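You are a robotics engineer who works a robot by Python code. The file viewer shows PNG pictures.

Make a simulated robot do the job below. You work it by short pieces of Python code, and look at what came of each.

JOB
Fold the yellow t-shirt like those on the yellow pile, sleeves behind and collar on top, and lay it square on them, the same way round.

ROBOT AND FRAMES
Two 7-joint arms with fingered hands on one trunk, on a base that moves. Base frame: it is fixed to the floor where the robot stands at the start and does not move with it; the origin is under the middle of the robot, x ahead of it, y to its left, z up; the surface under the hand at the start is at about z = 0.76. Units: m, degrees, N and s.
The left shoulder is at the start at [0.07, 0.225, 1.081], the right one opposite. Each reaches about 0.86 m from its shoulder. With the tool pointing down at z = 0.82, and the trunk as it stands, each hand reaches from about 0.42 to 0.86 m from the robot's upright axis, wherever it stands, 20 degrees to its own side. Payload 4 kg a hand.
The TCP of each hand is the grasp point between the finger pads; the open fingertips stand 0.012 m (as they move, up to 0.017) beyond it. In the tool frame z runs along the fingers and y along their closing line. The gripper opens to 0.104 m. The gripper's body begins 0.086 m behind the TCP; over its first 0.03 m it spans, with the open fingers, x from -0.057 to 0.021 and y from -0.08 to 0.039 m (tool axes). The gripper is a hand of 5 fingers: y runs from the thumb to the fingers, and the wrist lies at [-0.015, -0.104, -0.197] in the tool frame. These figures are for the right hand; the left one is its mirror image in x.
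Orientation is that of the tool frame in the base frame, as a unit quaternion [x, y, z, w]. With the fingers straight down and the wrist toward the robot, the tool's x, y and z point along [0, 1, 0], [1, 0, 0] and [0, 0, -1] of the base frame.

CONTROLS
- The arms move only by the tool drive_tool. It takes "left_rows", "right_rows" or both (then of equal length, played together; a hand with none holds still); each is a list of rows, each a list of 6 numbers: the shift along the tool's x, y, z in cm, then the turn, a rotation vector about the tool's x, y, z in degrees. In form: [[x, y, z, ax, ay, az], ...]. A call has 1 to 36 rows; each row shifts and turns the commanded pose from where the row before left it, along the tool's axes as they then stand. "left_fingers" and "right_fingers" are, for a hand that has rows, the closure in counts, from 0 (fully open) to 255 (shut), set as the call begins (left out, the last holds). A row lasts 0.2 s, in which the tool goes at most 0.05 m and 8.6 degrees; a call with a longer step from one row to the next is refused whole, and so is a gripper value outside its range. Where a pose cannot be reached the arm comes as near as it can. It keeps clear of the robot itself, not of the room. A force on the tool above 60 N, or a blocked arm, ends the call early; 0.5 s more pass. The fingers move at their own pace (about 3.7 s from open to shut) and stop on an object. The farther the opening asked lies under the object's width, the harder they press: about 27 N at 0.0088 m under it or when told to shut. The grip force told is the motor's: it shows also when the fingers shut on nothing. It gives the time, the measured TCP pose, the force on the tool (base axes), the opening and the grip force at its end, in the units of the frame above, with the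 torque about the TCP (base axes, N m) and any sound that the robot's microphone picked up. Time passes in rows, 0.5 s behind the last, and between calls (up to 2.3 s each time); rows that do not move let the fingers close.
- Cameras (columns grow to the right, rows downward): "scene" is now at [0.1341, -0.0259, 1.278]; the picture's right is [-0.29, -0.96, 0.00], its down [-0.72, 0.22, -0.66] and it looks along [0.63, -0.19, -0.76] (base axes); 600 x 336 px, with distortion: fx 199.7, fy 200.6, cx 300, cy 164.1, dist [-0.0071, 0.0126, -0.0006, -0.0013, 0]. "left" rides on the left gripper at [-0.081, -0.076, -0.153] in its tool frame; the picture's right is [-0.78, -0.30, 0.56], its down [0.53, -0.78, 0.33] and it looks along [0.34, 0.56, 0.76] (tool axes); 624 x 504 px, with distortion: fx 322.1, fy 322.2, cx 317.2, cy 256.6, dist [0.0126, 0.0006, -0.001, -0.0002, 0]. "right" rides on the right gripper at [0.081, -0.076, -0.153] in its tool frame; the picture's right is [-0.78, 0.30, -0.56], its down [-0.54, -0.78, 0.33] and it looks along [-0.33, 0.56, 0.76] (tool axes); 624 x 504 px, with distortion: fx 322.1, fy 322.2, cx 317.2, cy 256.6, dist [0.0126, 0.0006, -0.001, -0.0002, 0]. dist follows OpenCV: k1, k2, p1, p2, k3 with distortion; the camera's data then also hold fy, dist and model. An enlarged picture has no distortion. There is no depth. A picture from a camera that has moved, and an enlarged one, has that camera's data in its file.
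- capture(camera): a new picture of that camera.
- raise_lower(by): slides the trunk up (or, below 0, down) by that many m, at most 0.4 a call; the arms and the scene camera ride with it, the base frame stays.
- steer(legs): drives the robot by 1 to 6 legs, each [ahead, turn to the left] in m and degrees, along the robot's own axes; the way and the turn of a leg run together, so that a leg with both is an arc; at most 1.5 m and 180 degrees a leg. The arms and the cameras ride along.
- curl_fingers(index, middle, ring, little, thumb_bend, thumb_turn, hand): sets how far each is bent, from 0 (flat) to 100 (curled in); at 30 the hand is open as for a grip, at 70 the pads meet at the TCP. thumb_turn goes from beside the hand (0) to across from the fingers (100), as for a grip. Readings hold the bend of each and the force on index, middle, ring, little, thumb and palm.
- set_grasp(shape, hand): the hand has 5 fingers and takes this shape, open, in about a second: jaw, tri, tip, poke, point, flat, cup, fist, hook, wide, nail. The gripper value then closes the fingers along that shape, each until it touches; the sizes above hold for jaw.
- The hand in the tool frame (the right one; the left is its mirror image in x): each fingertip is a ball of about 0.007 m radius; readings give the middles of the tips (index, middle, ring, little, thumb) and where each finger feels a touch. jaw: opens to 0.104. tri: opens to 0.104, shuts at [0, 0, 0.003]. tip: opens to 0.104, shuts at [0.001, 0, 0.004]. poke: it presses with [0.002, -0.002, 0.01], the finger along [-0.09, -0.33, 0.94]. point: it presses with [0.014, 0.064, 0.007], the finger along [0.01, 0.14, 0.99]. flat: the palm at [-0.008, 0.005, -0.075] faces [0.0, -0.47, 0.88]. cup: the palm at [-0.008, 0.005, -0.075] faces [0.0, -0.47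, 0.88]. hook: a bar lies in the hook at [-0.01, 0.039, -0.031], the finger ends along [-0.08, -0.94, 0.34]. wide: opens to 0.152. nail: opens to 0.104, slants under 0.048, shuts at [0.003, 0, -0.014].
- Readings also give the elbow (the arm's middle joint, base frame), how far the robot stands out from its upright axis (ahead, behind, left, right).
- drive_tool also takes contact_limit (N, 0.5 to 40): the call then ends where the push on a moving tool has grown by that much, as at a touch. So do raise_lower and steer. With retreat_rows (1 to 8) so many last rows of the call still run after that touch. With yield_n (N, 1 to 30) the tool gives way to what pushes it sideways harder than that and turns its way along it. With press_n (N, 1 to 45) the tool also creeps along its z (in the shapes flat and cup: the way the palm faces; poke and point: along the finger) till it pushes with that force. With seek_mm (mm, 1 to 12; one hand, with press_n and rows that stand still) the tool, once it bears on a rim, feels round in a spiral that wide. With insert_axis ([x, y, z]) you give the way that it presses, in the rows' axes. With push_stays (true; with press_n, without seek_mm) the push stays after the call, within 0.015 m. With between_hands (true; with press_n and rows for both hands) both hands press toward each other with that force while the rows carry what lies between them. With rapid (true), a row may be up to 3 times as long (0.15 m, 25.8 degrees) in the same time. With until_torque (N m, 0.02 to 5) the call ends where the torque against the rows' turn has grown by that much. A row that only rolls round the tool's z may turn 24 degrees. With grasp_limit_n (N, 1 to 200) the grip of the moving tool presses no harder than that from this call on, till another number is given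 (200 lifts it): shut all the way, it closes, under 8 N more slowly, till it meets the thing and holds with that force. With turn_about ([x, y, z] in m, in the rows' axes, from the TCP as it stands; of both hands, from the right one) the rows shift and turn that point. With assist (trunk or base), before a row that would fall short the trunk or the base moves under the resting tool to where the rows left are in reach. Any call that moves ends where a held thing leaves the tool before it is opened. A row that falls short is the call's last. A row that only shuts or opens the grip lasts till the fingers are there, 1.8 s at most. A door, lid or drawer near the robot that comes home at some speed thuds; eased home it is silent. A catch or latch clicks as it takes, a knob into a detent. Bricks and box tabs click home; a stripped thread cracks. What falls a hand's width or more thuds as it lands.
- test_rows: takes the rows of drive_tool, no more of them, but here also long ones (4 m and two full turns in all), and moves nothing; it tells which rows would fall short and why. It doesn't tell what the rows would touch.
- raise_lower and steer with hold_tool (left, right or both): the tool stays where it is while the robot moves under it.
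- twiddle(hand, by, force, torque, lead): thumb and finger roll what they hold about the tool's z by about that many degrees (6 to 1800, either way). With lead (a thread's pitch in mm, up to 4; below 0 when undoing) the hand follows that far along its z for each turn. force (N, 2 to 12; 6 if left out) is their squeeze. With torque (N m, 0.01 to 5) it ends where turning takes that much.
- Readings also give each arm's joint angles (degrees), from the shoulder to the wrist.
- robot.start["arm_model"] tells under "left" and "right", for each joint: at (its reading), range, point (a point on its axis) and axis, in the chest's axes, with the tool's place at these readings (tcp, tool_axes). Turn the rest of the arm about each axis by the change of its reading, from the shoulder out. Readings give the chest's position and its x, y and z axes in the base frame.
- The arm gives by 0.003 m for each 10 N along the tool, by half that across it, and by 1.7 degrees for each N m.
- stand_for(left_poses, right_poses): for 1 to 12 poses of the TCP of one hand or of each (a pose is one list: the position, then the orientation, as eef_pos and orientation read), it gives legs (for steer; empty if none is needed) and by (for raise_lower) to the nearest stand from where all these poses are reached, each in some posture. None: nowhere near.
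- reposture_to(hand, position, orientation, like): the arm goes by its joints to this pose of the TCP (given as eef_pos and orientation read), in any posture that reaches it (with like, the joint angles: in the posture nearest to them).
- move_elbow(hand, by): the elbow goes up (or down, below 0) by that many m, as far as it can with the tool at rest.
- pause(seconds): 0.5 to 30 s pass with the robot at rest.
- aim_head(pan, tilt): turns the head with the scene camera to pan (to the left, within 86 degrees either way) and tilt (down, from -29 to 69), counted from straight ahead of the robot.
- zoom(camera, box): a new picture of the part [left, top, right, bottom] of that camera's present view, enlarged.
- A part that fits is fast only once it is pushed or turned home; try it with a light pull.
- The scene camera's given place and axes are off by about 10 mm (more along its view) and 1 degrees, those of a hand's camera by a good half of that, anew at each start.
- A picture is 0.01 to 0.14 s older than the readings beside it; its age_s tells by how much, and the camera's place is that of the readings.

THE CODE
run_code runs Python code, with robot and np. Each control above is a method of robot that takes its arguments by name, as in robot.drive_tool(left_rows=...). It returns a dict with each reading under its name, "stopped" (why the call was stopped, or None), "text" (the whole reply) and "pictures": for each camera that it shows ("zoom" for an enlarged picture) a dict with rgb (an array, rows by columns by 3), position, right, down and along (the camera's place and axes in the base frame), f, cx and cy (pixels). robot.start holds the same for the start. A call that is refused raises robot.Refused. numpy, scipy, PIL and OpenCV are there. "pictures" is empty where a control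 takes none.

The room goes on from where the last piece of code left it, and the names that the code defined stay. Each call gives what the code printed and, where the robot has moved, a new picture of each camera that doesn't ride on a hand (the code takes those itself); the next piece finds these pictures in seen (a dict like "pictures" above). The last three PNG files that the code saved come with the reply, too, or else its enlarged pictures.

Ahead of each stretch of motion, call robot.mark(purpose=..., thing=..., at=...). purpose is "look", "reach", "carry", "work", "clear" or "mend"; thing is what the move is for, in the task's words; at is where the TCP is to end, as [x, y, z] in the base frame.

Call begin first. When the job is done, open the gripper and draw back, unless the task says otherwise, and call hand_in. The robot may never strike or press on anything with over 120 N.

Request:
begin()

```text
The code runs in /workdir/runs/start0.
time: 0.0
left_eef_pos: [0.5768, 0.1162, 1.023]
left_orientation: [0.707, 0.708, -0.001, -0.001]
left_wrist_force: [0.0, 0.0, 0.0]
left_torque: [0.0, 0.0, 0.0]
left_finger_gap: 0.1037
left_finger_force: 0.1
left_shape: jaw
left_bend: [30.0, 30.0, 30.0, 30.0, 30.0, 97.0]
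left_finger forces: [0.1, 0.0, 0.0, 0.0, 0.0, 0.1]
left_fingertips: [[-0.0063, 0.058, 0.0024], [0.0116, 0.0591, 0.0041], [0.0276, 0.0602, -0.0001], [0.0432, 0.0565, -0.0194], [0.0004, -0.0592, 0.0022]]
left_joint angles: [90.1, 32.7, -64.9, 101.5, 60.6, -98.5, 59.8]
left_elbow: [0.357, 0.388, 1.09]
right_eef_pos: [0.4594, -0.3714, 0.9815]
right_orientation: [0.707, 0.707, 0.0, 0.0]
right_wrist_force: [0.0, 0.0, 0.0]
right_torque: [0.0, 0.0, 0.0]
right_finger_gap: 0.1037
right_finger_force: 0.1
right_shape: jaw
right_bend: [30.0, 30.0, 30.0, 30.0, 30.0, 97.0]
right_finger forces: [0.0, 0.1, 0.0, 0.0, 0.0, 0.0]
right_fingertips: [[0.0066, 0.0582, 0.0027], [-0.011, 0.0593, 0.0042], [-0.028, 0.0589, 0.0004], [-0.0432, 0.0573, -0.0197], [0.0, -0.0587, 0.0018]]
right_joint angles: [40.3, 79.4, -15.5, 122.8, -105.5, 85.8, -144.8]
right_elbow: [0.127, -0.548, 1.043]
trunk travel left (down, up): [-0.576, 0.364]
robot x, y, heading: [-0.0011, -0.001, 0.1]
stands out: [0.65, 0.27, 0.46, 0.62]
chest position: [0.0002, -0.0001, 1.081]
chest axes: [[1.0, 0.0, -0.0002], [0.0, 1.0, 0.0001], [0.0002, -0.0001, 1.0]]
head pan, tilt: [-17.1, 49.0]
at 0 s; pictures: scene
```

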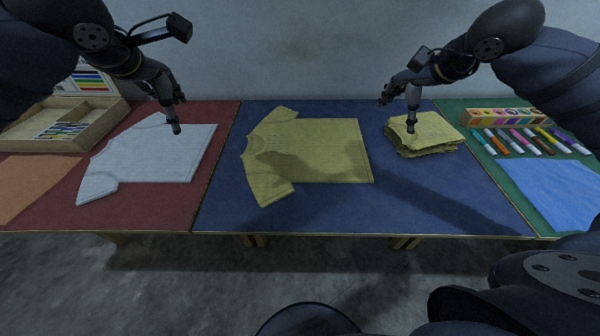

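```python
import numpy as np, cv2
from PIL import Image
print(robot.start.keys())
s=robot.start['pictures']['scene']
print({k:v for k,v in s.items() if k!='rgb'})
print(robot.start['arm_model'])
z1=robot.zoom(camera='scene',box=[220,85,400,225])
z2=robot.zoom(camera='scene',box=[370,95,480,175])
print({k:v for k,v in z1['pictures']['zoom'].items() if k!='rgb'}, z1['pictures']['zoom']['rgb'].shape)
```

```text
dict_keys(['stopped', 'text', 'time', 'left_eef_pos', 'left_orientation', 'left_wrist_force', 'left_torque', 'left_finger_gap', 'left_finger_force', 'left_shape', 'left_bend', 'left_finger forces', 'left_fingertips', 'left_joint angles', 'left_elbow', 'right_eef_pos', 'right_orientation', 'right_wrist_force', 'right_torque', 'right_finger_gap', 'right_finger_force', 'right_shape', 'right_bend', 'right_finger forces', 'right_fingertips', 'right_joint angles', 'right_elbow', 'trunk travel left (down, up)', 'robot x, y, heading', 'stands out', 'chest position', 'chest axes', 'head pan, tilt', 'pictures', 'arm_model'])
{'position': array([ 0.1341, -0.0259,  1.278 ]), 'right': array([-0.2938, -0.9559,  0.    ]), 'down': array([-0.7219,  0.2219, -0.6555]), 'along': array([ 0.6266, -0.1925, -0.7552]), 'f': 199.7, 'cx': 300.0, 'cy': 164.1, 'fy': 200.6, 'dist': array([-0.0071,  0.0126, -0.0006, -0.0013,  0.    ]), 'model': 'radial', 'age_s': 0.032}
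{'left': {'at': [90.08, 32.71, -64.9, 101.45, 60.61, -98.48, 59.77], 'range': [[-66.0, 170.0], [-23.0, 147.0], [-147.0, 147.0], [2.0, 144.0], [-164.0, 164.0], [-115.0, 115.0], [-172.0, 172.0]], 'point': [[0.0698, 0.1551, 0.0001], [0.0698, 0.2251, 0.0001], [0.1531, 0.2786, 0.0002], [0.3573, 0.3882, 0.0089], [0.4067, 0.311, 0.0519], [0.4724, 0.131, 0.1397], [0.5054, 0.1311, 0.0957]], 'axis': [[0.0, -1.0, 0.0001], [-0.0015, 0.0001, 1.0], [-0.8414, -0.5404, -0.0012], [0.2305, -0.357, -0.9052], [-0.312, 0.8541, -0.4163], [-0.69, -0.5048, -0.5187], [-0.6, -0.0019, 0.8]], 'slides': [False, False, False, False, False, False, False], 'tcp': [0.5765, 0.1164, -0.0578], 'tool_axes': [[-0.0024, 1.0, 0.0006], [1.0, 0.0024, -0.0022], [-0.0022, 0.0006, -1.0]]}, 'right': {'at': [40.3, 79.39, -15.54, 122.85, -105.53, 85.77, -144.84], 'range': [[-66.0, 170.0], [-23.0, 147.0], [-147.0, 147.0], [2.0, 144.0], [-164.0, 164.0], [-115.0, 115.0], [-172.0, 172.0]], 'point': [[0.0698, -0.1549, 0.0001], [0.0698, -0.2249, 0.0001], [0.0816, -0.3222, -0.0138], [0.1273, -0.5483, -0.0378], [0.2081, -0.5072, 0.0072], [0.3548, -0.3861, 0.0981], [0.3878, -0.3861, 0.0541]], 'axis': [[0.0, -1.0, 0.0001], [-0.7626, -0.0001, -0.6469], [0.1192, -0.9829, -0.1404], [-0.4083, -0.1774, 0.8954], [0.6957, 0.5746, 0.4311], [-0.4601, 0.8173, -0.3469], [0.6014, -0.0005, -0.7989]], 'slides': [False, False, False, False, False, False, False], 'tcp': [0.4591, -0.3712, -0.0992], 'tool_axes': [[0.0, 1.0, -0.0007], [1.0, 0.0, -0.0005], [-0.0005, -0.0007, -1.0]]}}
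{'position': array([ 0.1341, -0.0259,  1.278 ]), 'right': array([-0.2938, -0.9559,  0.    ]), 'down': array([-0.7219,  0.2219, -0.6555]), 'along': array([ 0.6266, -0.1925, -0.7552]), 'f': 474.5, 'cx': 275.7, 'cy': 187.2, 'age_s': 0.032} (332, 600, 3)
at 0 s; pictures: 002_zoom.png, 003_zoom.png
```

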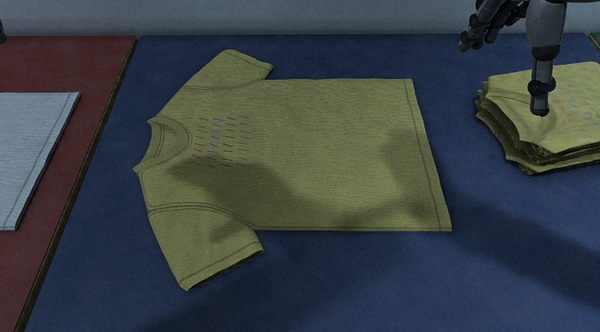

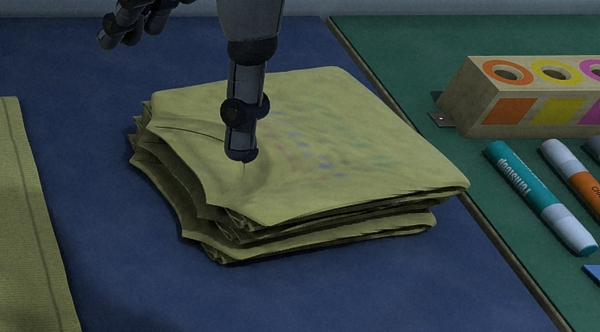

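```python
import os
print(os.getcwd(), os.listdir('.'))
L=robot.capture(camera='left')['pictures']['left']
R=robot.capture(camera='right')['pictures']['right']
S=robot.capture(camera='scene')['pictures']['scene']
def proj(cam,P):
    P=np.asarray(P,float); d=P-cam['position']
    x=d@cam['right']; y=d@cam['down']; z=d@cam['along']
    x=x/z;y=y/z
    k=cam.get('dist',None)
    if k is not None:
        k1,k2,p1,p2,k3=k; r2=x*x+y*y; rad=1+k1*r2+k2*r2*r2+k3*r2**3
        x,y=x*rad+2*p1*x*y+p2*(r2+2*x*x), y*rad+p1*(r2+2*y*y)+2*p2*x*y
    u=cam['cx']+cam['f']*x; v=cam['cy']+cam.get('fy',cam['f'])*y
    u=np.where(z>0,u,-1e4)
    return np.stack([u,v],-1)
def ray(cam,u,v):
    K=np.array([[cam['f'],0,cam['cx']],[0,cam.get('fy',cam['f']),cam['cy']],[0,0,1]],float)
    k=cam.get('dist',None)
    p=cv2.undistortPoints(np.array([[[u,v]]],float),K,np.array(k if k is not None else np.zeros(5),float))[0,0]
    d=p[0]*cam['right']+p[1]*cam['down']+cam['along']
    return d/np.linalg.norm(d)
def onz(cam,u,v,z=0.76):
    d=ray(cam,u,v); t=(z-cam['position'][2])/d[2]
    return cam['position']+t*d
def topdown(cam,xr=(0.25,0.95),yr=(-0.75,0.35),z=0.76,res=0.001,grid=0.05,gain=1.5):
    xs=np.arange(xr[1],xr[0],-res); ys=np.arange(yr[1],yr[0],-res)
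    X,Y=np.meshgrid(xs,ys,indexing='ij')
    uv=proj(cam,np.stack([X,Y,np.full_like(X,z)],-1)).astype(np.float32)
    im=cv2.remap(np.ascontiguousarray(cam['rgb']),uv[...,0],uv[...,1],cv2.INTER_CUBIC)
    im=np.clip(im.astype(float)*gain,0,255).astype(np.uint8)
    if grid:
        ov=im.copy()
        for x in np.arange(np.ceil(xr[0]/grid)*grid,xr[1],grid):
            r=int(round((xr[1]-x)/res)); cv2.line(ov,(0,r),(im.shape[1],r),(255,255,255),1)
        for y in np.arange(np.ceil(yr[0]/grid)*grid,yr[1],grid):
            c=int(round((yr[1]-y)/res)); cv2.line(ov,(c,0),(c,im.shape[0]),(255,255,255),1)
        im=cv2.addWeighted(im,0.8,ov,0.2,0)
        for x in np.arange(np.ceil(xr[0]/grid)*grid,xr[1],grid):
            r=int(round((xr[1]-x)/res)); cv2.putText(im,'%.2f'%x,(2,r-2),0,0.38,(255,255,0),1)
        for y in np.arange(np.ceil(yr[0]/grid)*grid,yr[1],grid):
            c=int(round((yr[1]-y)/res)); cv2.putText(im,'%.2f'%y,(c-15,12),0,0.38,(255,255,0),1)
    return im
def save(im,n): Image.fromarray(im).save(n)
save(topdown(S),'td.png'); save(L['rgb'],'L.png'); save(R['rgb'],'R.png')
```

```text
/workdir/runs/start0 ['now.json', '.link', '.new', '.mark', '.shown', 'printed.txt', 'pics']
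at 0 s; pictures: td.png, L.png, R.png
```

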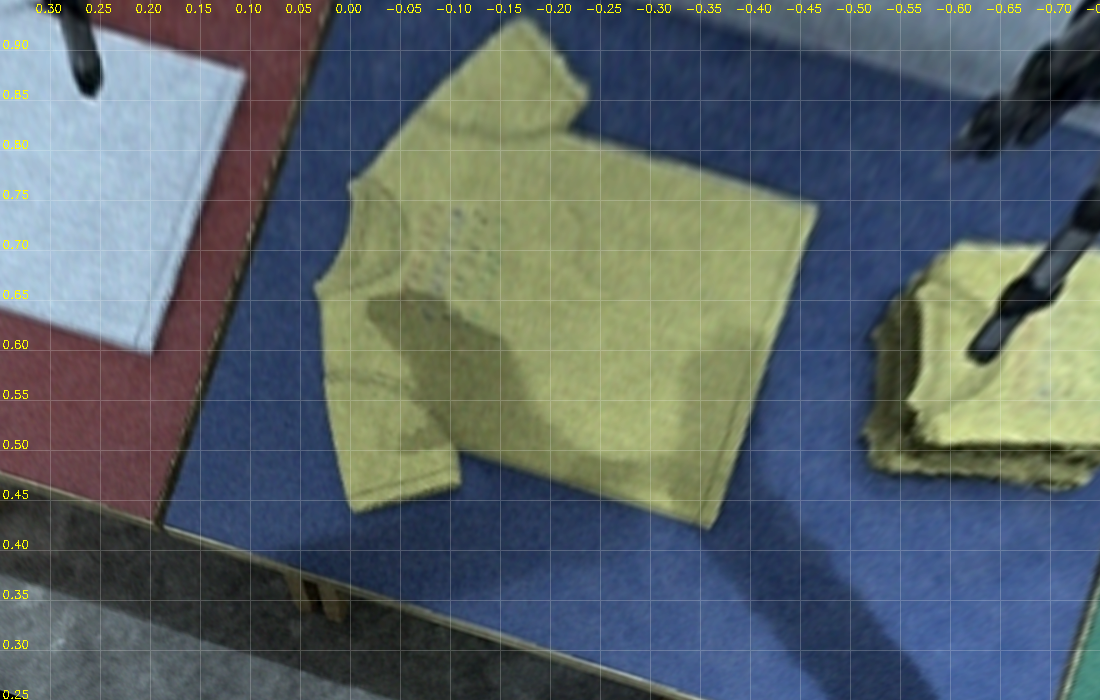

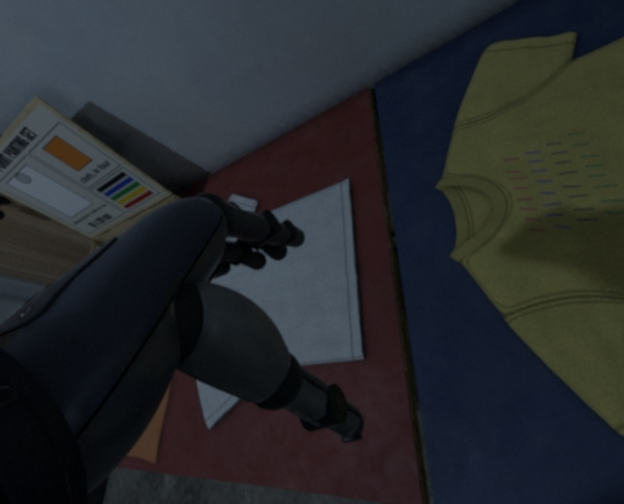

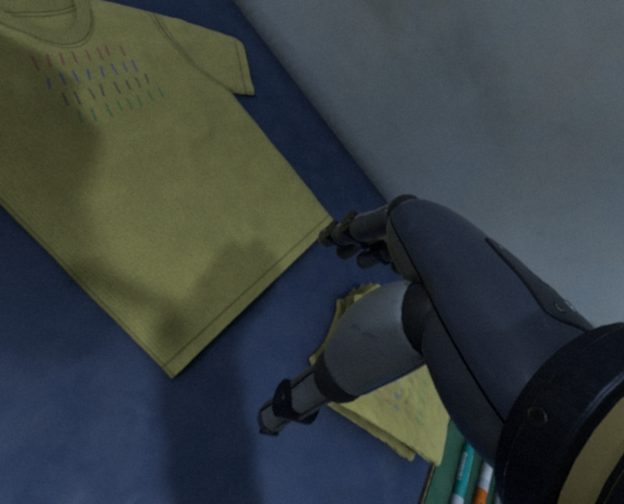

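```python
TH=np.radians(-17.1)
U=np.array([np.cos(TH),np.sin(TH),0]); W=np.array([-np.sin(TH),np.cos(TH),0]); Z=np.array([0,0,1.])
def T2B(a,b,z): return a*U+b*W+z*Z
def B2T(P): P=np.asarray(P); return np.array([P@U,P@W,P[...,2]])
def td(cam,xr=(0.3,1.05),yr=(-0.7,0.35),z=0.76,res=0.001,grid=0.05,gain=1.5):
    xs=np.arange(xr[1],xr[0],-res); ys=np.arange(yr[1],yr[0],-res)
    X,Y=np.meshgrid(xs,ys,indexing='ij')
    P=X[...,None]*U+Y[...,None]*W+z*Z
    uv=proj(cam,P).astype(np.float32)
    im=cv2.remap(np.ascontiguousarray(cam['rgb']),uv[...,0],uv[...,1],cv2.INTER_CUBIC)
    im=np.clip(im.astype(float)*gain,0,255).astype(np.uint8)
    if grid:
        ov=im.copy()
        gx=np.arange(np.ceil(xr[0]/grid)*grid,xr[1],grid); gy=np.arange(np.ceil(yr[0]/grid)*grid,yr[1],grid)
        for x in gx:
            r=int(round((xr[1]-x)/res)); cv2.line(ov,(0,r),(im.shape[1],r),(255,255,255),1)
        for y in gy:
            c=int(round((yr[1]-y)/res)); cv2.line(ov,(c,0),(c,im.shape[0]),(255,255,255),1)
        im=cv2.addWeighted(im,0.8,ov,0.2,0)
        for x in gx:
            r=int(round((xr[1]-x)/res)); cv2.putText(im,'%.2f'%x,(2,r-2),0,0.38,(255,255,0),1)
        for y in gy:
            c=int(round((yr[1]-y)/res)); cv2.putText(im,'%.2f'%y,(c-15,12),0,0.38,(255,255,0),1)
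    return im
save(td(S),'td.png'); save(td(L,gain=2.2),'L.png'); save(td(R,gain=1.8),'R.png')
```

```text
at 0 s; pictures: td.png, L.png, R.png
```

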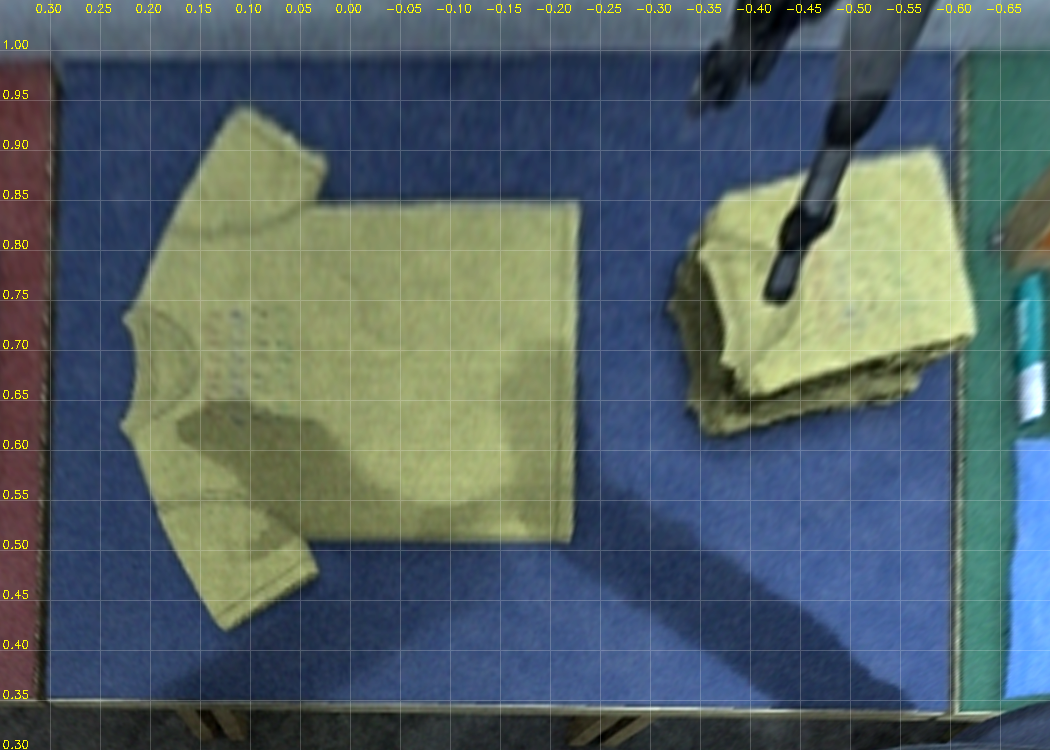

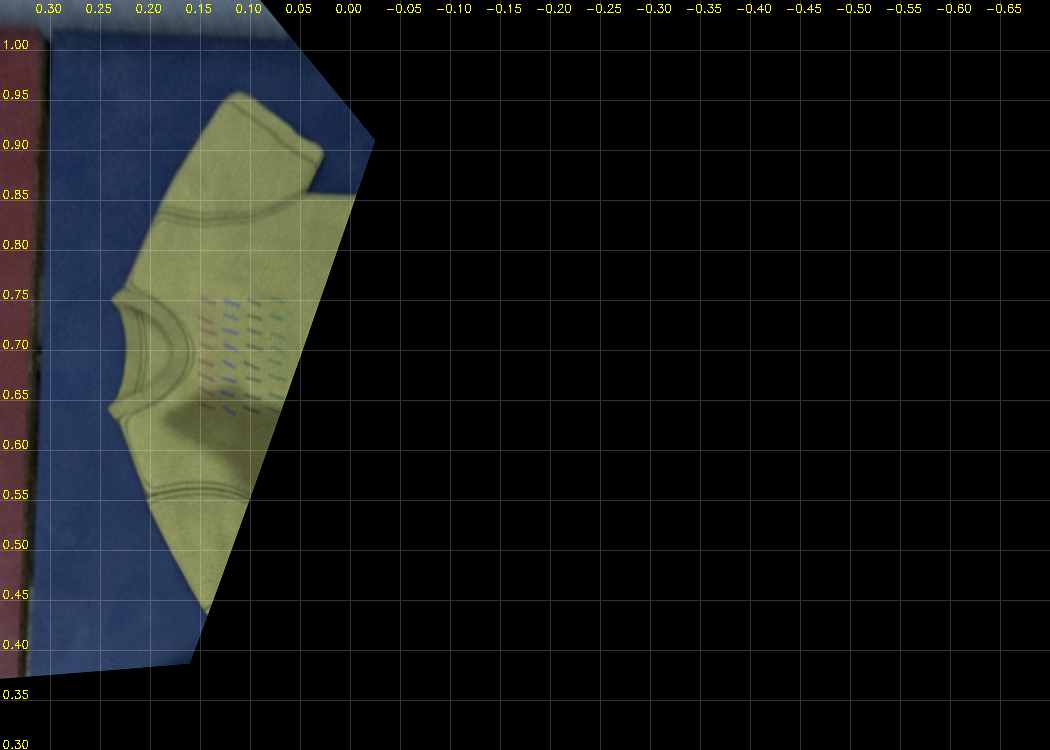

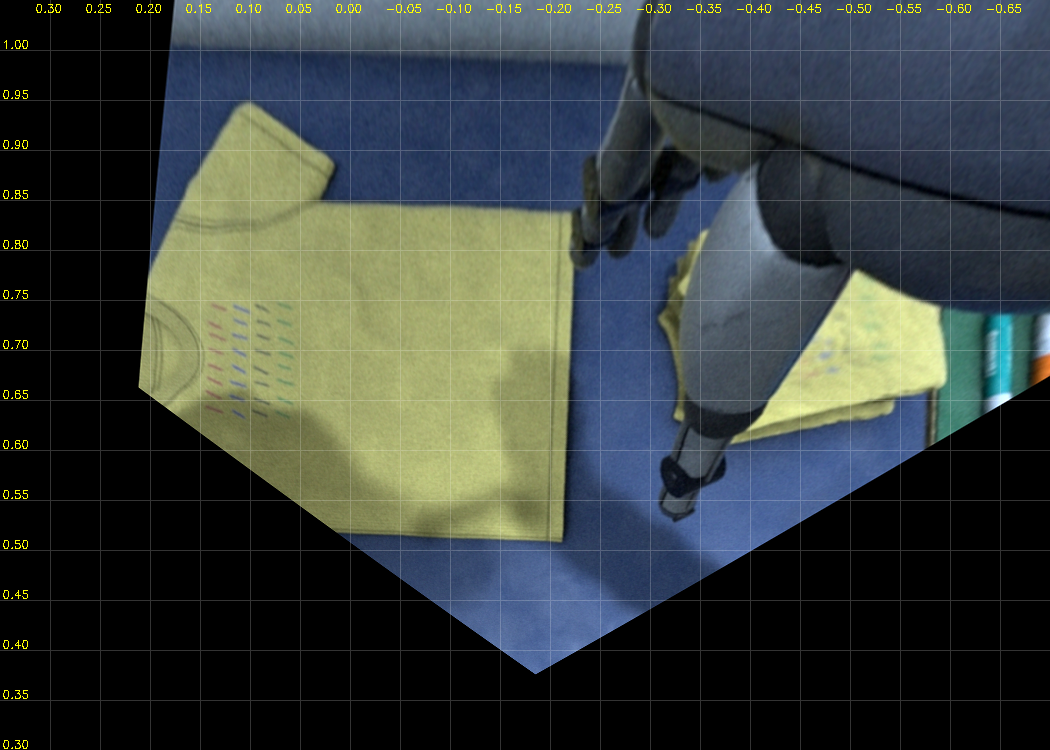

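```python
def enh(im,g=1.8,sc=1.0):
    im=np.clip(255*(im/255.*g)**0.85,0,255).astype(np.uint8)
    if sc!=1: im=cv2.resize(im,None,fx=sc,fy=sc,interpolation=cv2.INTER_CUBIC)
    return im
za=robot.zoom(camera='scene',box=[378,105,472,165])['pictures']['zoom']
zb=robot.zoom(camera='right',box=[290,270,480,480])['pictures']['zoom']
zc=robot.zoom(camera='scene',box=[380,125,440,165])['pictures']['zoom']
save(enh(za['rgb'],1.6,2),'a.png');save(enh(zb['rgb'],1.6,1.6),'b.png');save(enh(zc['rgb'],2,2),'c.png')
```

```text
at 0 s; pictures: a.png, b.png, c.png
```

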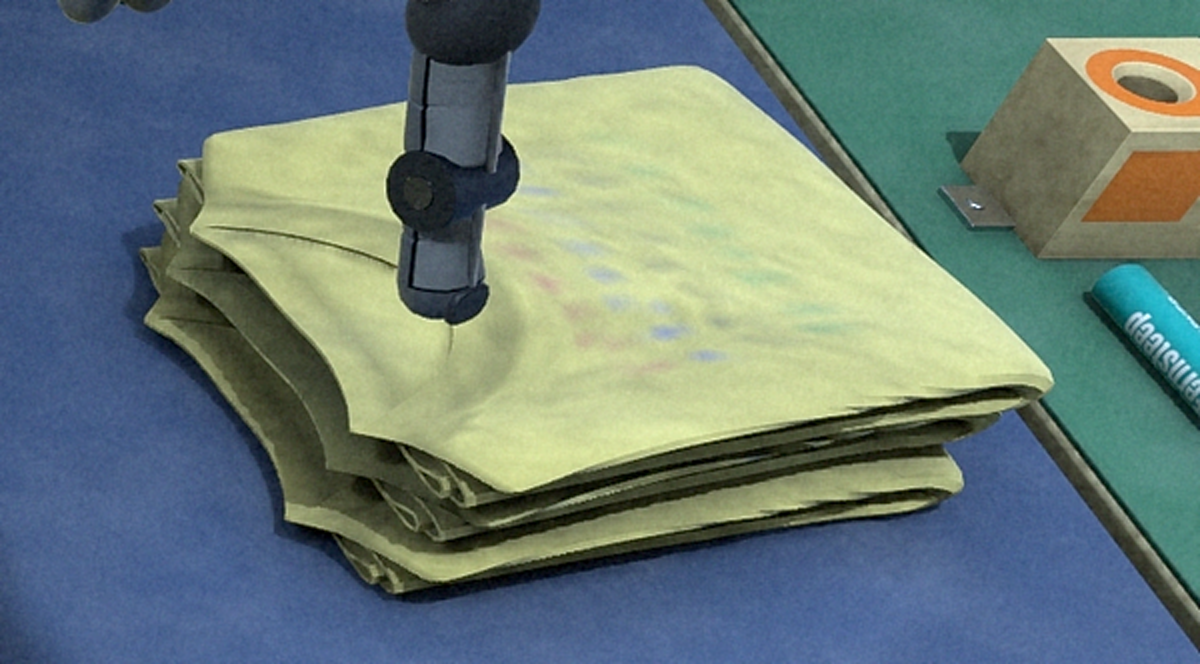

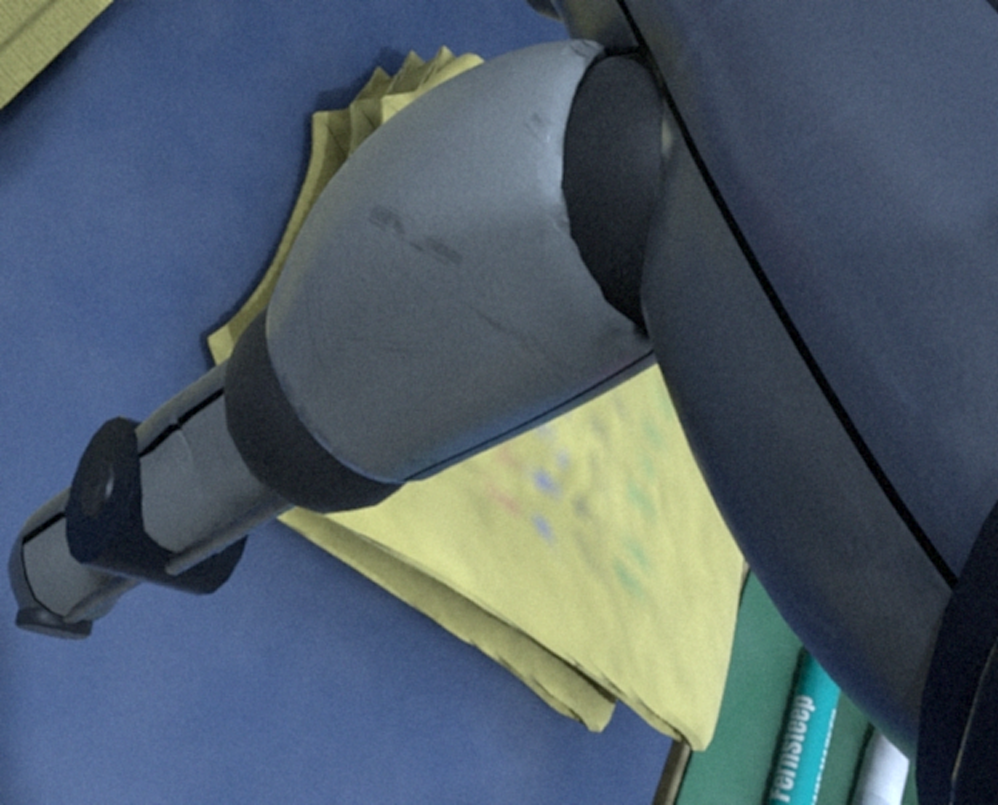

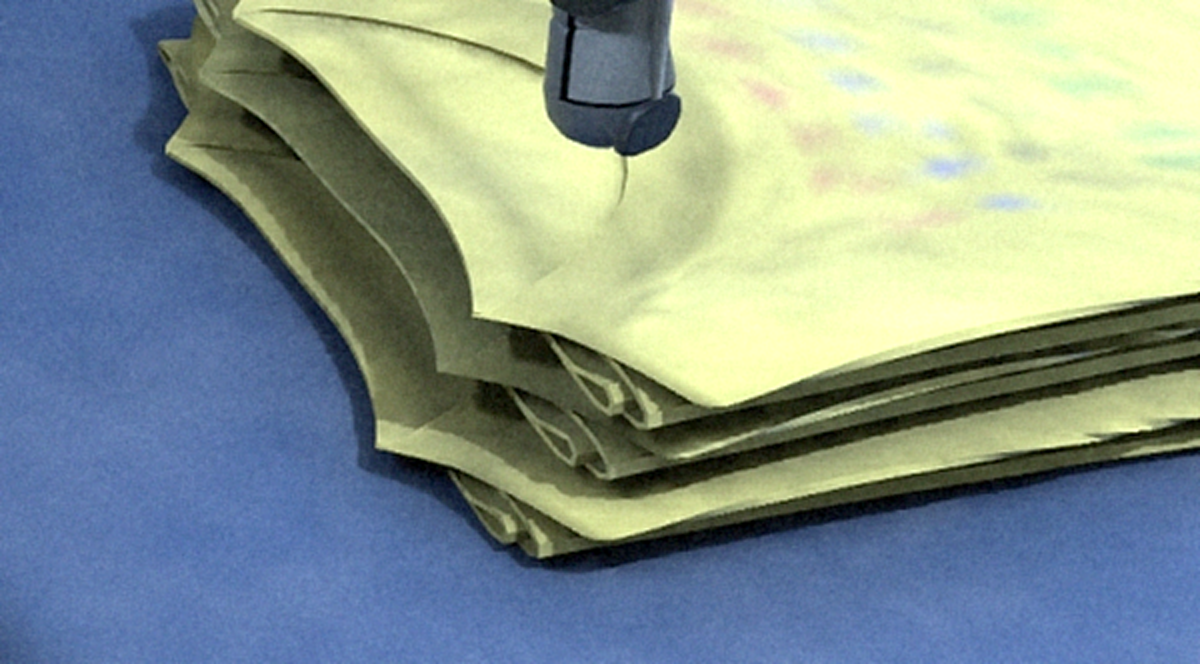

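```python
za=robot.zoom(camera='right',box=[130,310,240,395])['pictures']['zoom']
zb=robot.zoom(camera='left',box=[420,160,540,280])['pictures']['zoom']
zc=robot.zoom(camera='scene',box=[245,165,315,212])['pictures']['zoom']
save(enh(za['rgb'],2,1.6),'a.png');save(enh(zb['rgb'],2.5,1.6),'b.png');save(enh(zc['rgb'],2,2),'c.png')
```

```text
at 0 s; pictures: a.png, b.png, c.png
```

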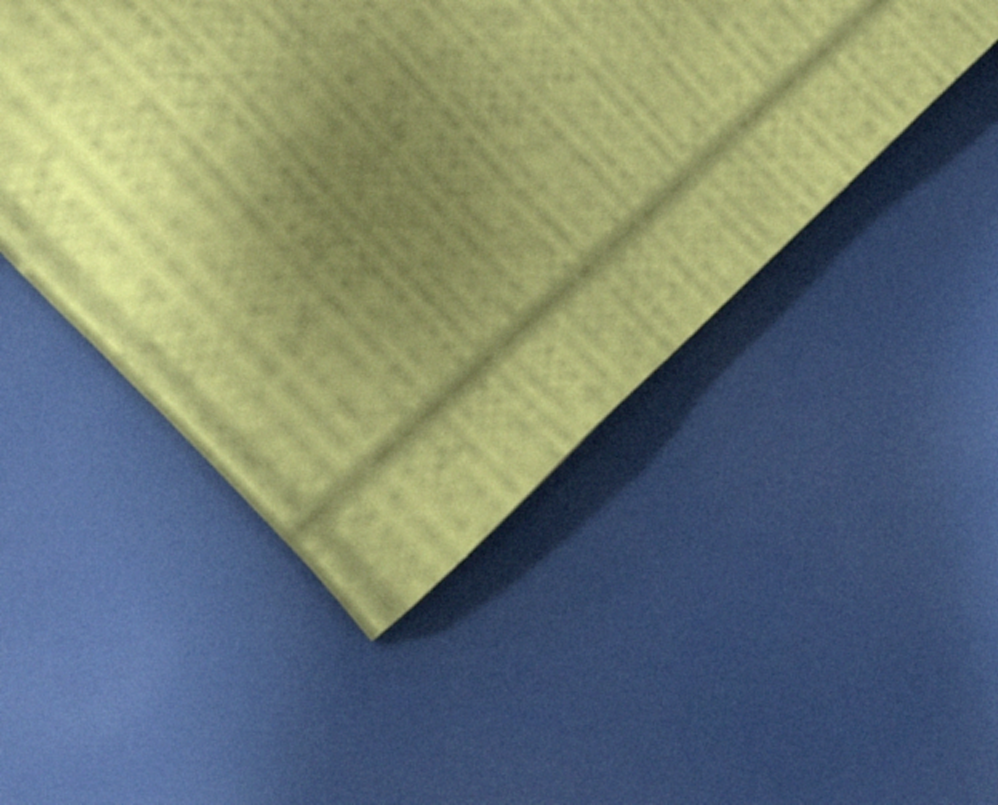

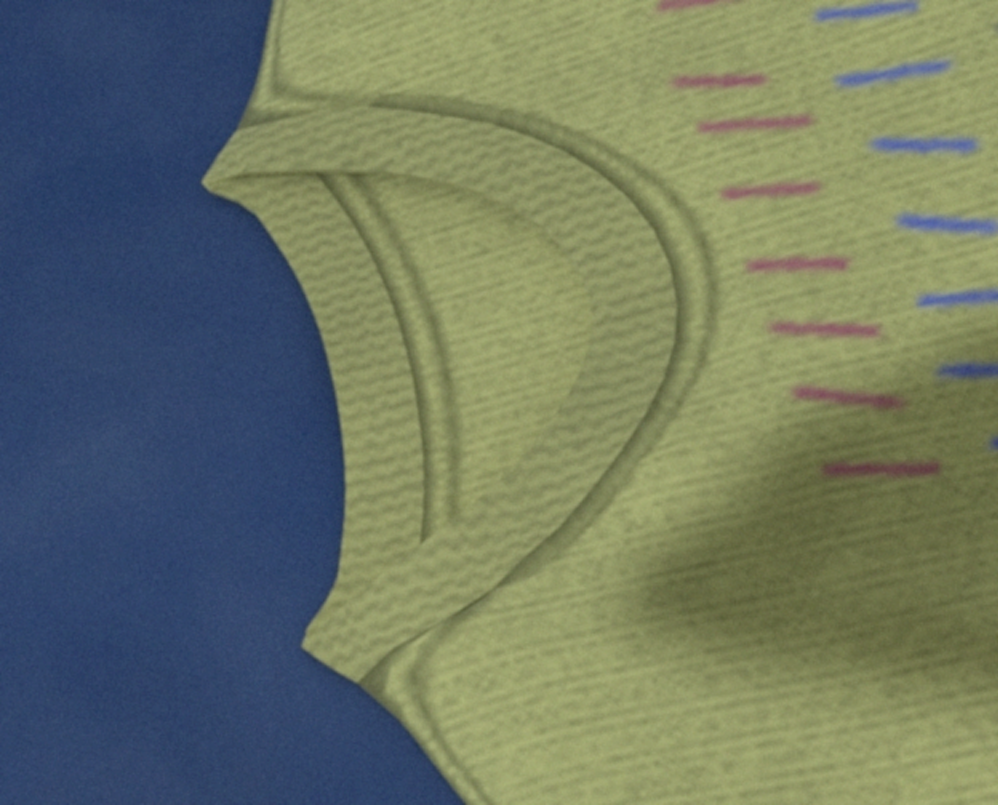

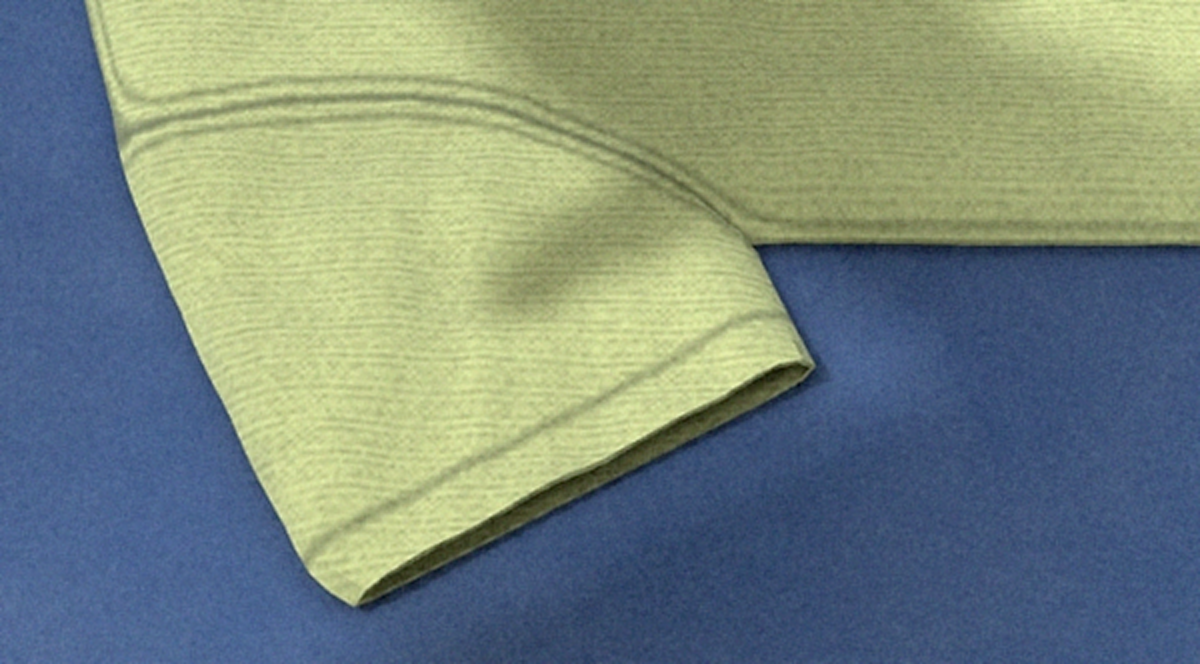

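```python
import time, shutil
print(shutil.which('gcc'), os.cpu_count())
from scipy.spatial.transform import Rotation as Rot, Slerp
from scipy.optimize import least_squares
AM=robot.start['arm_model']
def fk(hand,q,full=False):
    m=AM[hand]; Rm=np.eye(3); t=np.zeros(3); pts=[]
    for i in range(7):
        ax=np.array(m['axis'][i]);ax=ax/np.linalg.norm(ax); p=np.array(m['point'][i])
        pts.append(Rm@p+t)
        Ri=Rot.from_rotvec(ax*np.radians(q[i]-m['at'][i])).as_matrix()
        t=t+Rm@(p-Ri@p); Rm=Rm@Ri
    P=Rm@np.array(m['tcp'])+t; A=Rm@np.array(m['tool_axes']).T
    return (P,A,pts) if full else (P,A)
def ik(hand,P,A,q0,base=(0,0,0),cz=1.081):
    Rb=Rot.from_euler('z',base[2],degrees=True).as_matrix()
    Pl=Rb.T@(P-np.array([base[0],base[1],cz])); Al=Rb.T@A
    rg=np.array(AM[hand]['range']); q0=np.clip(q0,rg[:,0]+4,rg[:,1]-4)
    def f(q):
        p,a=fk(hand,q)
        return np.r_[(p-Pl)*1000,np.degrees(Rot.from_matrix(a@Al.T).as_rotvec())*3,(q-q0)*0.02]
    r=least_squares(f,q0,bounds=(rg[:,0]+3,rg[:,1]-3),max_nfev=60)
    return r.x,np.linalg.norm(r.fun[:3]),np.linalg.norm(r.fun[3:6])/3
R0=np.array([[0,1,0],[1,0,0],[0,0,-1.]]).T
def ori(yaw=0,lean=0,roll=0):
    # yaw in table frame; lean>0: fingers point ahead (hand leans to the wrist side)
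    return Rot.from_euler('z',np.degrees(TH)+yaw,degrees=True).as_matrix()@Rot.from_euler('y',-lean,degrees=True).as_matrix()@Rot.from_euler('x',roll,degrees=True).as_matrix()@R0
print(ori(0,30).round(2))
st=robot.start
for base in [(0,0,0),(0,0,-17.1),(0.048,-0.015,-17.1)]:
    print('base',base)
    for hand,b in [('left',0.18),('right',-0.195)]:
        q=np.array(st[hand+'_joint angles'])
        for a,z,ln in [(0.6,0.85,0),(0.6,0.77,0),(0.68,0.94,10),(0.53,0.78,35),(0.70,0.77,0),(0.55,0.93,0),(0.70,0.78,-30)]:
            q,e,ea=ik(hand,T2B(a,b,z),ori(0,ln),q,base)
            print(hand,a,z,ln,q.round(0),round(e,1),round(ea,1),fk(hand,q,True)[2][3].round(2))
```

```text
None 2
[[ 0.29  0.83  0.48]
 [ 0.96 -0.25 -0.15]
 [ 0.    0.5  -0.87]]
base (0, 0, 0)
left 0.6 0.85 0 [ 76.  18. -76.  85.  48. -73.  50.] 0.0 0.0 [ 0.38  0.31 -0.07]
left 0.6 0.77 0 [ 69.  18. -80.  82.  42. -66.  51.] 0.0 0.0 [ 0.37  0.31 -0.11]
left 0.68 0.94 10 [ 84.  11. -73.  71.  48. -67.  43.] 0.0 0.0 [ 0.4   0.27 -0.03]
left 0.53 0.78 35 [ 46.  32. -77. 113. -16. -61.  77.] 0.0 0.0 [ 0.28  0.39 -0.2 ]
left 0.7 0.77 0 [ 66.  -3. -58.  45.  35. -60.  25.] 0.0 0.0 [ 0.38  0.19 -0.12]
left 0.55 0.93 0 [ 67.  15. -52.  98.  41. -97.  42.] 0.0 0.0 [ 0.37  0.3  -0.11]
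left 0.7 0.78 -30 [ 81. -17. -56.   7.  51. -67.   8.] 27.7 11.5 [ 0.38  0.11 -0.04]
right 0.6 0.85 0 [  33.   65.  -28.  118. -136.   84. -127.] 0.0 0.0 [ 0.17 -0.52 -0.12]
right 0.6 0.77 0 [  24.   63.  -32.  114. -144.   74. -124.] 0.0 0.0 [ 0.15 -0.51 -0.14]
right 0.68 0.94 10 [  49.   58.  -29.  107. -139.   85. -136.] 0.0 0.0 [ 0.22 -0.5  -0.11]
right 0.53 0.78 35 [ -24.   15.   20.  133. -161.   43. -169.] 10.6 10.1 [-0.04 -0.32 -0.3 ]
right 0.7 0.77 0 [  29.   30.   -4.   91. -161.   83. -161.] 0.0 0.0 [ 0.22 -0.39 -0.24]
right 0.55 0.93 0 [  31.   50.   -4.  128. -137.  112. -137.] 0.0 0.0 [ 0.2  -0.48 -0.17]
right 0.7 0.78 -30 [  55.   32.  -22.   57. -144.   99. -164.] 0.0 0.0 [ 0.31 -0.39 -0.15]
base (0, 0, -17.1)
left 0.6 0.85 0 [ 72.  44. -72. 103.  48. -77.  58.] 0.0 0.0 [ 0.31  0.44 -0.07]
left 0.6 0.77 0 [ 65.  43. -76. 100.  40. -69.  61.] 0.0 0.0 [ 0.3   0.44 -0.1 ]
left 0.68 0.94 10 [ 80.  38. -70.  92.  46. -74.  51.] 0.0 0.0 [ 0.34  0.42 -0.04]
left 0.53 0.78 35 [ 45.  54. -82. 125. -21. -70.  92.] 0.0 0.0 [ 0.22  0.48 -0.15]
left 0.7 0.77 0 [ 64.  29. -65.  73.  41. -65.  43.] 0.0 0.0 [ 0.34  0.37 -0.12]
left 0.55 0.93 0 [ 72.  45. -59. 115.  52. -93.  57.] 0.0 0.0 [ 0.3   0.45 -0.07]
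left 0.7 0.78 -30 [ 81.   1. -58.   9.  56. -78.   7.] 0.9 0.4 [ 0.4   0.21 -0.04]
right 0.6 0.85 0 [  53.   37.  -45.  104. -143.   88. -136.] 0.0 0.0 [ 0.29 -0.41 -0.15]
right 0.6 0.77 0 [  45.   37.  -48.  100. -149.   78. -135.] 0.0 0.0 [ 0.27 -0.41 -0.18]
right 0.68 0.94 10 [  64.   32.  -44.   92. -145.   83. -142.] 0.0 0.0 [ 0.33 -0.39 -0.11]
right 0.53 0.78 35 [  -5.   21.   -4.  123. -161.   45. -169.] 12.1 12.8 [ 0.07 -0.34 -0.31]
right 0.7 0.77 0 [  47.   16.  -27.   73. -161.   76. -160.] 0.0 0.0 [ 0.31 -0.31 -0.21]
right 0.55 0.93 0 [  48.   26.  -24.  115. -149.  112. -146.] 0.0 0.0 [ 0.31 -0.36 -0.18]
right 0.7 0.78 -30 [  82.    7.  -83.   18. -100.   77. -169.] 1.7 0.8 [ 0.4  -0.25 -0.04]
base (0.048, -0.015, -17.1)
left 0.6 0.85 0 [ 71.  49. -73. 115.  47. -81.  64.] 0.0 0.0 [ 0.29  0.46 -0.07]
left 0.6 0.77 0 [ 63.  48. -77. 112.  37. -73.  67.] 0.0 0.0 [ 0.28  0.46 -0.1 ]
left 0.68 0.94 10 [ 79.  44. -69. 104.  46. -78.  57.] 0.0 0.0 [ 0.32  0.44 -0.04]
left 0.53 0.78 35 [ 45.  57. -88. 133. -26. -77.  95.] 0.0 0.0 [ 0.21  0.49 -0.14]
left 0.7 0.77 0 [ 63.  37. -70.  88.  41. -67.  52.] 0.0 0.0 [ 0.32  0.41 -0.12]
left 0.55 0.93 0 [ 74.  51. -62. 125.  56. -94.  65.] 0.0 0.0 [ 0.29  0.47 -0.05]
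left 0.7 0.78 -30 [ 73.  20. -66.  52.  63. -87.  27.] 0.0 0.0 [ 0.37  0.32 -0.09]
right 0.6 0.85 0 [  48.   42.  -43.  115. -143.   92. -132.] 0.0 0.0 [ 0.27 -0.43 -0.16]
right 0.6 0.77 0 [  40.   42.  -47.  112. -150.   81. -130.] 0.0 0.0 [ 0.24 -0.43 -0.19]
right 0.68 0.94 10 [  60.   36.  -42.  104. -144.   89. -138.] 0.0 0.0 [ 0.31 -0.41 -0.12]
right 0.53 0.78 35 [ -14.   21.   -1.  132. -161.   44. -169.] 13.4 13.2 [ 0.01 -0.34 -0.3 ]
right 0.7 0.77 0 [  39.   20.  -26.   88. -161.   81. -156.] 0.0 0.0 [ 0.28 -0.33 -0.23]
right 0.55 0.93 0 [  50.   36.  -30.  126. -139.  112. -134.] 0.0 0.0 [ 0.29 -0.41 -0.16]
right 0.7 0.78 -30 [  63.   15.  -39.   52. -140.   96. -161.] 0.0 0.0 [ 0.36 -0.3  -0.13]
at 0 s; pictures: none, as the robot has not moved
```

```python
def tb(a,b,h): 
    p=T2B(a,b,0); return (p[0],p[1],np.degrees(TH)+h)
qL=np.array([65,43,-76,100,40,-69,61.]); qRf=np.array([45,37,-48,100,-149,78,-135.]); qRn=np.array([65,43,-76,100,40,-69,61.])
for base in [tb(0.05,0,0),tb(0.05,0,-25),tb(0.08,-0.2,-10),tb(0.08,-0.3,0)]:
    print('base',np.round(base,2))
    for nm,hand,q,seq in [('L','left',qL,[(0.68,0,0.77,-90,0),(0.68,-0.05,1.05,-90,0),(0.78,-0.33,1.05,-77,-10),(0.83,-0.53,0.83,-77,-30)]),
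                          ('Rf','right',qRf,[(0.55,0,0.77,90,0),(0.55,-0.05,1.05,90,0),(0.65,-0.36,1.05,103,10),(0.70,-0.56,0.83,103,30)]),
                          ('Rn','right',qRn,[(0.55,0,0.77,90,0),(0.55,-0.05,1.05,90,0),(0.65,-0.36,1.05,103,10),(0.70,-0.56,0.83,103,30)])]:
        for a,b,z,yw,ln in seq:
            q,e,ea=ik(hand,T2B(a,b,z),ori(yw,ln),q,base)
            print(nm,a,b,z,q.round(0),round(e,1),round(ea,1),fk(hand,q,True)[2][3].round(2))
print()
for ln in [15,20,25,30,35]:
  for q0 in [qRf,qRn,np.array([70,60,-100,110,-150,60,-120.])]:
    q,e,ea=ik('right',T2B(0.54,-0.195,0.78),ori(0,ln),q0,tb(0.03,0,0)); print(ln,q.round(0),round(e,1),round(ea,1),fk('right',q,True)[2][3].round(2))
```

```text
base [ 5.00e-02 -1.00e-02 -1.71e+01]
L 0.68 0 0.77 [ 65.   8. -55.  49.  83. -76. -61.] 0.0 0.0 [ 0.37  0.25 -0.13]
L 0.68 -0.05 1.05 [ 95.  -3. -50.  35.  89. -93. -50.] 0.0 0.0 [0.4  0.19 0.04]
L 0.78 -0.33 1.05 [102. -20. -90.  28. 110. -42. -29.] 92.1 32.0 [0.37 0.09 0.06]
L 0.83 -0.53 0.83 [ 79. -20. -90.  39.  74. -21. -10.] 260.0 56.9 [ 0.37  0.09 -0.06]
Rf 0.55 0 0.77 [ 113.   14. -144.  105.  -99.    0. -169.] 12.0 12.1 [ 0.37 -0.29  0.11]
Rf 0.55 -0.05 1.05 [  90.   33.  -59.  109.  -90.   84. -169.] 36.0 25.6 [ 0.36 -0.39  0.01]
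Rf 0.65 -0.36 1.05 [ 107.   34. -144.   17. -161. -112. -105.] 16.3 19.9 [ 0.34 -0.4   0.07]
Rf 0.7 -0.56 0.83 [  83.   43. -144.    5. -161. -100. -133.] 75.8 32.6 [ 0.31 -0.44 -0.05]
Rn 0.55 0 0.77 [ 59.  26. -66.  92.  83. -67. -35.] 0.0 0.0 [ 0.33 -0.35 -0.15]
Rn 0.55 -0.05 1.05 [ 86.  28. -54.  90. 104. -91. -25.] 0.0 0.0 [ 0.37 -0.37 -0.01]
Rn 0.65 -0.36 1.05 [ 112.   34. -123.   24.  161. -112. -103.] 6.1 3.0 [ 0.34 -0.4   0.09]
Rn 0.7 -0.56 0.83 [  83.   44. -108.    7.  158.  -99. -131.] 75.3 32.2 [ 0.32 -0.44 -0.04]
base [ 5.00e-02 -1.00e-02 -4.21e+01]
L 0.68 0 0.77 [ 51.  51. -51.  83.  92. -67. -46.] 0.0 0.0 [ 0.25  0.47 -0.13]
L 0.68 -0.05 1.05 [ 85.  41. -49.  76.  96. -93. -29.] 0.0 0.0 [ 0.33  0.43 -0.01]
L 0.78 -0.33 1.05 [103.  -9. -80.   7.  99. -66. -35.] 37.4 15.8 [0.38 0.16 0.08]
L 0.83 -0.53 0.83 [  84.  -20. -102.    7.   98.  -32.  -24.] 154.3 45.2 [ 0.37  0.1  -0.03]
Rf 0.55 0 0.77 [ 107.  -20. -144.   66. -161.  -38. -101.] 6.8 4.5 [ 0.37 -0.1   0.07]
Rf 0.55 -0.05 1.05 [ 135.  -15. -140.   59. -161.  -70.  -83.] 0.0 0.0 [ 0.3  -0.13  0.21]
Rf 0.65 -0.36 1.05 [ 103.    1. -144.    5. -161. -106. -108.] 40.9 19.1 [ 0.4  -0.22  0.06]
Rf 0.7 -0.56 0.83 [  85.   14. -144.    6. -161.  -84. -131.] 102.1 44.5 [ 0.39 -0.29 -0.04]
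Rn 0.55 0 0.77 [ 61. -11. -66.  61.  80. -76. -54.] 0.0 0.0 [ 0.35 -0.14 -0.15]
Rn 0.55 -0.05 1.05 [ 89. -10. -51.  59.  95. -97. -43.] 0.0 0.0 [ 0.39 -0.15  0.01]
Rn 0.65 -0.36 1.05 [ 100.   -1.  -40.    7.   86. -109. -105.] 39.9 16.4 [ 0.39 -0.21  0.08]
Rn 0.7 -0.56 0.83 [  81.   13.  -36.    7.   87.  -88. -126.] 102.3 44.2 [ 0.39 -0.29 -0.03]
base [ 2.00e-02 -2.10e-01 -2.71e+01]
L 0.68 0 0.77 [ 50.  50. -45.  76.  97. -80. -67.] 0.0 0.0 [ 0.25  0.47 -0.13]
L 0.68 -0.05 1.05 [  83.   42.  -44.   74.  101. -103.  -43.] 0.0 0.0 [ 0.32  0.44 -0.02]
L 0.78 -0.33 1.05 [105. -11. -75.   7.  99. -83. -47.] 12.4 5.4 [0.38 0.15 0.09]
L 0.83 -0.53 0.83 [ 85. -20. -90.  17.  88. -47. -30.] 92.7 33.4 [ 0.37  0.09 -0.03]
Rf 0.55 0 0.77 [ 100.  -18. -124.   79.  -90.   16. -169.] 13.6 13.3 [ 0.38 -0.11  0.04]
Rf 0.55 -0.05 1.05 [ 103.   -2.  -77.   88.  -90.   62. -169.] 23.2 19.6 [ 0.39 -0.19  0.08]
Rf 0.65 -0.36 1.05 [ 118.    9. -144.   40. -161.  -94.  -98.] 7.0 8.2 [ 0.37 -0.26  0.14]
Rf 0.7 -0.56 0.83 [  83.   19. -143.    7. -161. -103. -122.] 34.8 14.6 [ 0.38 -0.32 -0.05]
Rn 0.55 0 0.77 [ 62. -17. -73.  61.  73. -65. -32.] 0.0 0.0 [ 0.35 -0.11 -0.14]
Rn 0.55 -0.05 1.05 [ 90. -15. -55.  66.  88. -87. -21.] 0.0 0.0 [ 0.39 -0.13  0.01]
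Rn 0.65 -0.36 1.05 [  88.   10.  -41.   45.  101. -110.  -67.] 0.0 0.0 [ 0.4  -0.27  0.  ]
Rn 0.7 -0.56 0.83 [  78.   19.  -40.    7.   99. -106. -117.] 34.8 14.6 [ 0.38 -0.32 -0.05]
base [-1.00e-02 -3.10e-01 -1.71e+01]
L 0.68 0 0.77 [ 58.  38. -45.  56.  93. -90. -83.] 0.0 0.0 [ 0.3   0.42 -0.13]
L 0.68 -0.05 1.05 [  87.   33.  -43.   56.   97. -110.  -60.] 0.0 0.0 [0.35 0.39 0.  ]
L 0.78 -0.33 1.05 [105. -13. -64.   7.  91. -85. -54.] 14.6 6.3 [0.38 0.14 0.09]
L 0.83 -0.53 0.83 [ 85. -20. -90.  23.  89. -49. -34.] 84.6 31.4 [ 0.37  0.09 -0.03]
Rf 0.55 0 0.77 [  94.  -20. -119.   67.  -90.   23. -169.] 13.4 12.0 [ 0.37 -0.1   0.01]
Rf 0.55 -0.05 1.05 [ 104.   -6.  -79.   78.  -90.   62. -169.] 18.8 15.6 [ 0.39 -0.17  0.08]
Rf 0.65 -0.36 1.05 [ 126.   17. -144.   62. -161.  -77.  -96.] 8.7 9.2 [ 0.34 -0.31  0.18]
Rf 0.7 -0.56 0.83 [  81.   22. -141.    7. -158. -108. -117.] 6.8 2.7 [ 0.37 -0.34 -0.06]
Rn 0.55 0 0.77 [ 74. -20. -90.  50.  90. -50. -25.] 2.1 0.8 [ 0.36 -0.09 -0.08]
Rn 0.55 -0.05 1.05 [102. -13. -73.  57. 103. -73. -17.] 0.0 0.0 [ 0.38 -0.13  0.07]
Rn 0.65 -0.36 1.05 [ 89.  23. -59.  63. 117. -93. -55.] 0.0 0.0 [ 0.38 -0.34  0.01]
Rn 0.7 -0.56 0.83 [  76.   22.  -56.    7.  120. -110. -112.] 6.8 2.7 [ 0.37 -0.34 -0.07]

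15 [  93.   53. -121.  127. -161.   66.  -79.] 2.5 2.6 [ 0.28 -0.48  0.  ]
15 [ 53.  57. -77. 127.  13. -72.  79.] 0.0 0.0 [ 0.23 -0.49 -0.11]
15 [  94.   52. -122.  127. -161.   65.  -79.] 2.5 2.5 [ 0.29 -0.48  0.  ]
20 [ 111.   38. -144.  127. -161.   66.  -58.] 6.6 6.8 [ 0.33 -0.42  0.08]
20 [ 50.  58. -77. 129.   4. -71.  82.] 0.0 0.0 [ 0.22 -0.49 -0.12]
20 [ 111.   38. -144.  127. -161.   66.  -58.] 6.6 6.8 [ 0.33 -0.42  0.08]
25 [ 110.   34. -144.  127. -161.   72.  -54.] 10.5 10.4 [ 0.34 -0.4   0.08]
25 [ 47.  58. -78. 129.  -5. -70.  85.] 0.0 0.0 [ 0.21 -0.49 -0.13]
25 [ 110.   34. -144.  127. -161.   72.  -54.] 10.5 10.4 [ 0.34 -0.4   0.08]
30 [  -5.   20.   -3.  127. -161.   54. -169.] 11.7 12.1 [ 0.06 -0.34 -0.31]
30 [ 45.  58. -79. 129. -14. -70.  89.] 0.0 0.0 [ 0.21 -0.49 -0.13]
30 [ 109.   30. -144.  128. -161.   79.  -50.] 14.6 13.6 [ 0.35 -0.38  0.08]
35 [  -8.   21.   -2.  127. -161.   45. -169.] 12.6 13.0 [ 0.04 -0.34 -0.31]
35 [ 43.  58. -81. 129. -23. -70.  93.] 0.0 0.0 [ 0.2  -0.49 -0.14]
35 [  -8.   21.   -2.  127. -161.   45. -169.] 12.6 13.0 [ 0.04 -0.34 -0.31]
at 0 s; pictures: none, as the robot has not moved
```

```python
za=robot.zoom(camera='scene',box=[200,215,480,336])['pictures']['zoom']
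save(enh(za['rgb'],3,2),'a.png')
save(td(S,xr=(-0.1,0.8),yr=(-0.9,0.5),z=0.0,res=0.0015,gain=3,grid=0.1),'b.png')
q0=np.array(st['right_joint angles']); 
q1,e,ea=ik('right',T2B(0.6,-0.195,0.90),ori(0,0),qRn,tb(0.0,0,0)); print(q1.round(0))
for s_ in np.linspace(0,1,9):
    P,A,pts=fk('right',q0+(q1-q0)*s_,True); print(round(s_,2),(P+[0,0,1.081]).round(2),A[:,2].round(2),(pts[5]+[0,0,1.081]).round(2))
```

```text
[ 77.  46. -70. 104.  53. -81.  55.]
0.0 [ 0.46 -0.37  0.98] [-0.  0. -1.] [ 0.35 -0.39  1.18]
0.12 [ 0.48 -0.24  1.02] [-0.02  0.69 -0.73] [ 0.38 -0.38  1.16]
0.25 [ 0.49 -0.17  1.11] [-0.05  1.   -0.03] [ 0.4  -0.37  1.15]
0.38 [ 0.53 -0.17  1.2 ] [0.14 0.76 0.64] [ 0.42 -0.35  1.14]
0.5 [ 0.59 -0.21  1.23] [0.55 0.22 0.81] [ 0.44 -0.33  1.13]
0.62 [ 0.66 -0.24  1.18] [ 0.9  -0.21  0.39] [ 0.46 -0.3   1.12]
0.75 [ 0.69 -0.24  1.08] [ 0.9  -0.31 -0.3 ] [ 0.47 -0.27  1.11]
0.88 [ 0.67 -0.22  0.98] [ 0.52 -0.18 -0.83] [ 0.49 -0.24  1.1 ]
1.0 [ 0.6  -0.19  0.9 ] [ 0.  0. -1.] [ 0.5  -0.21  1.1 ]
at 0 s; pictures: a.png, b.png
```

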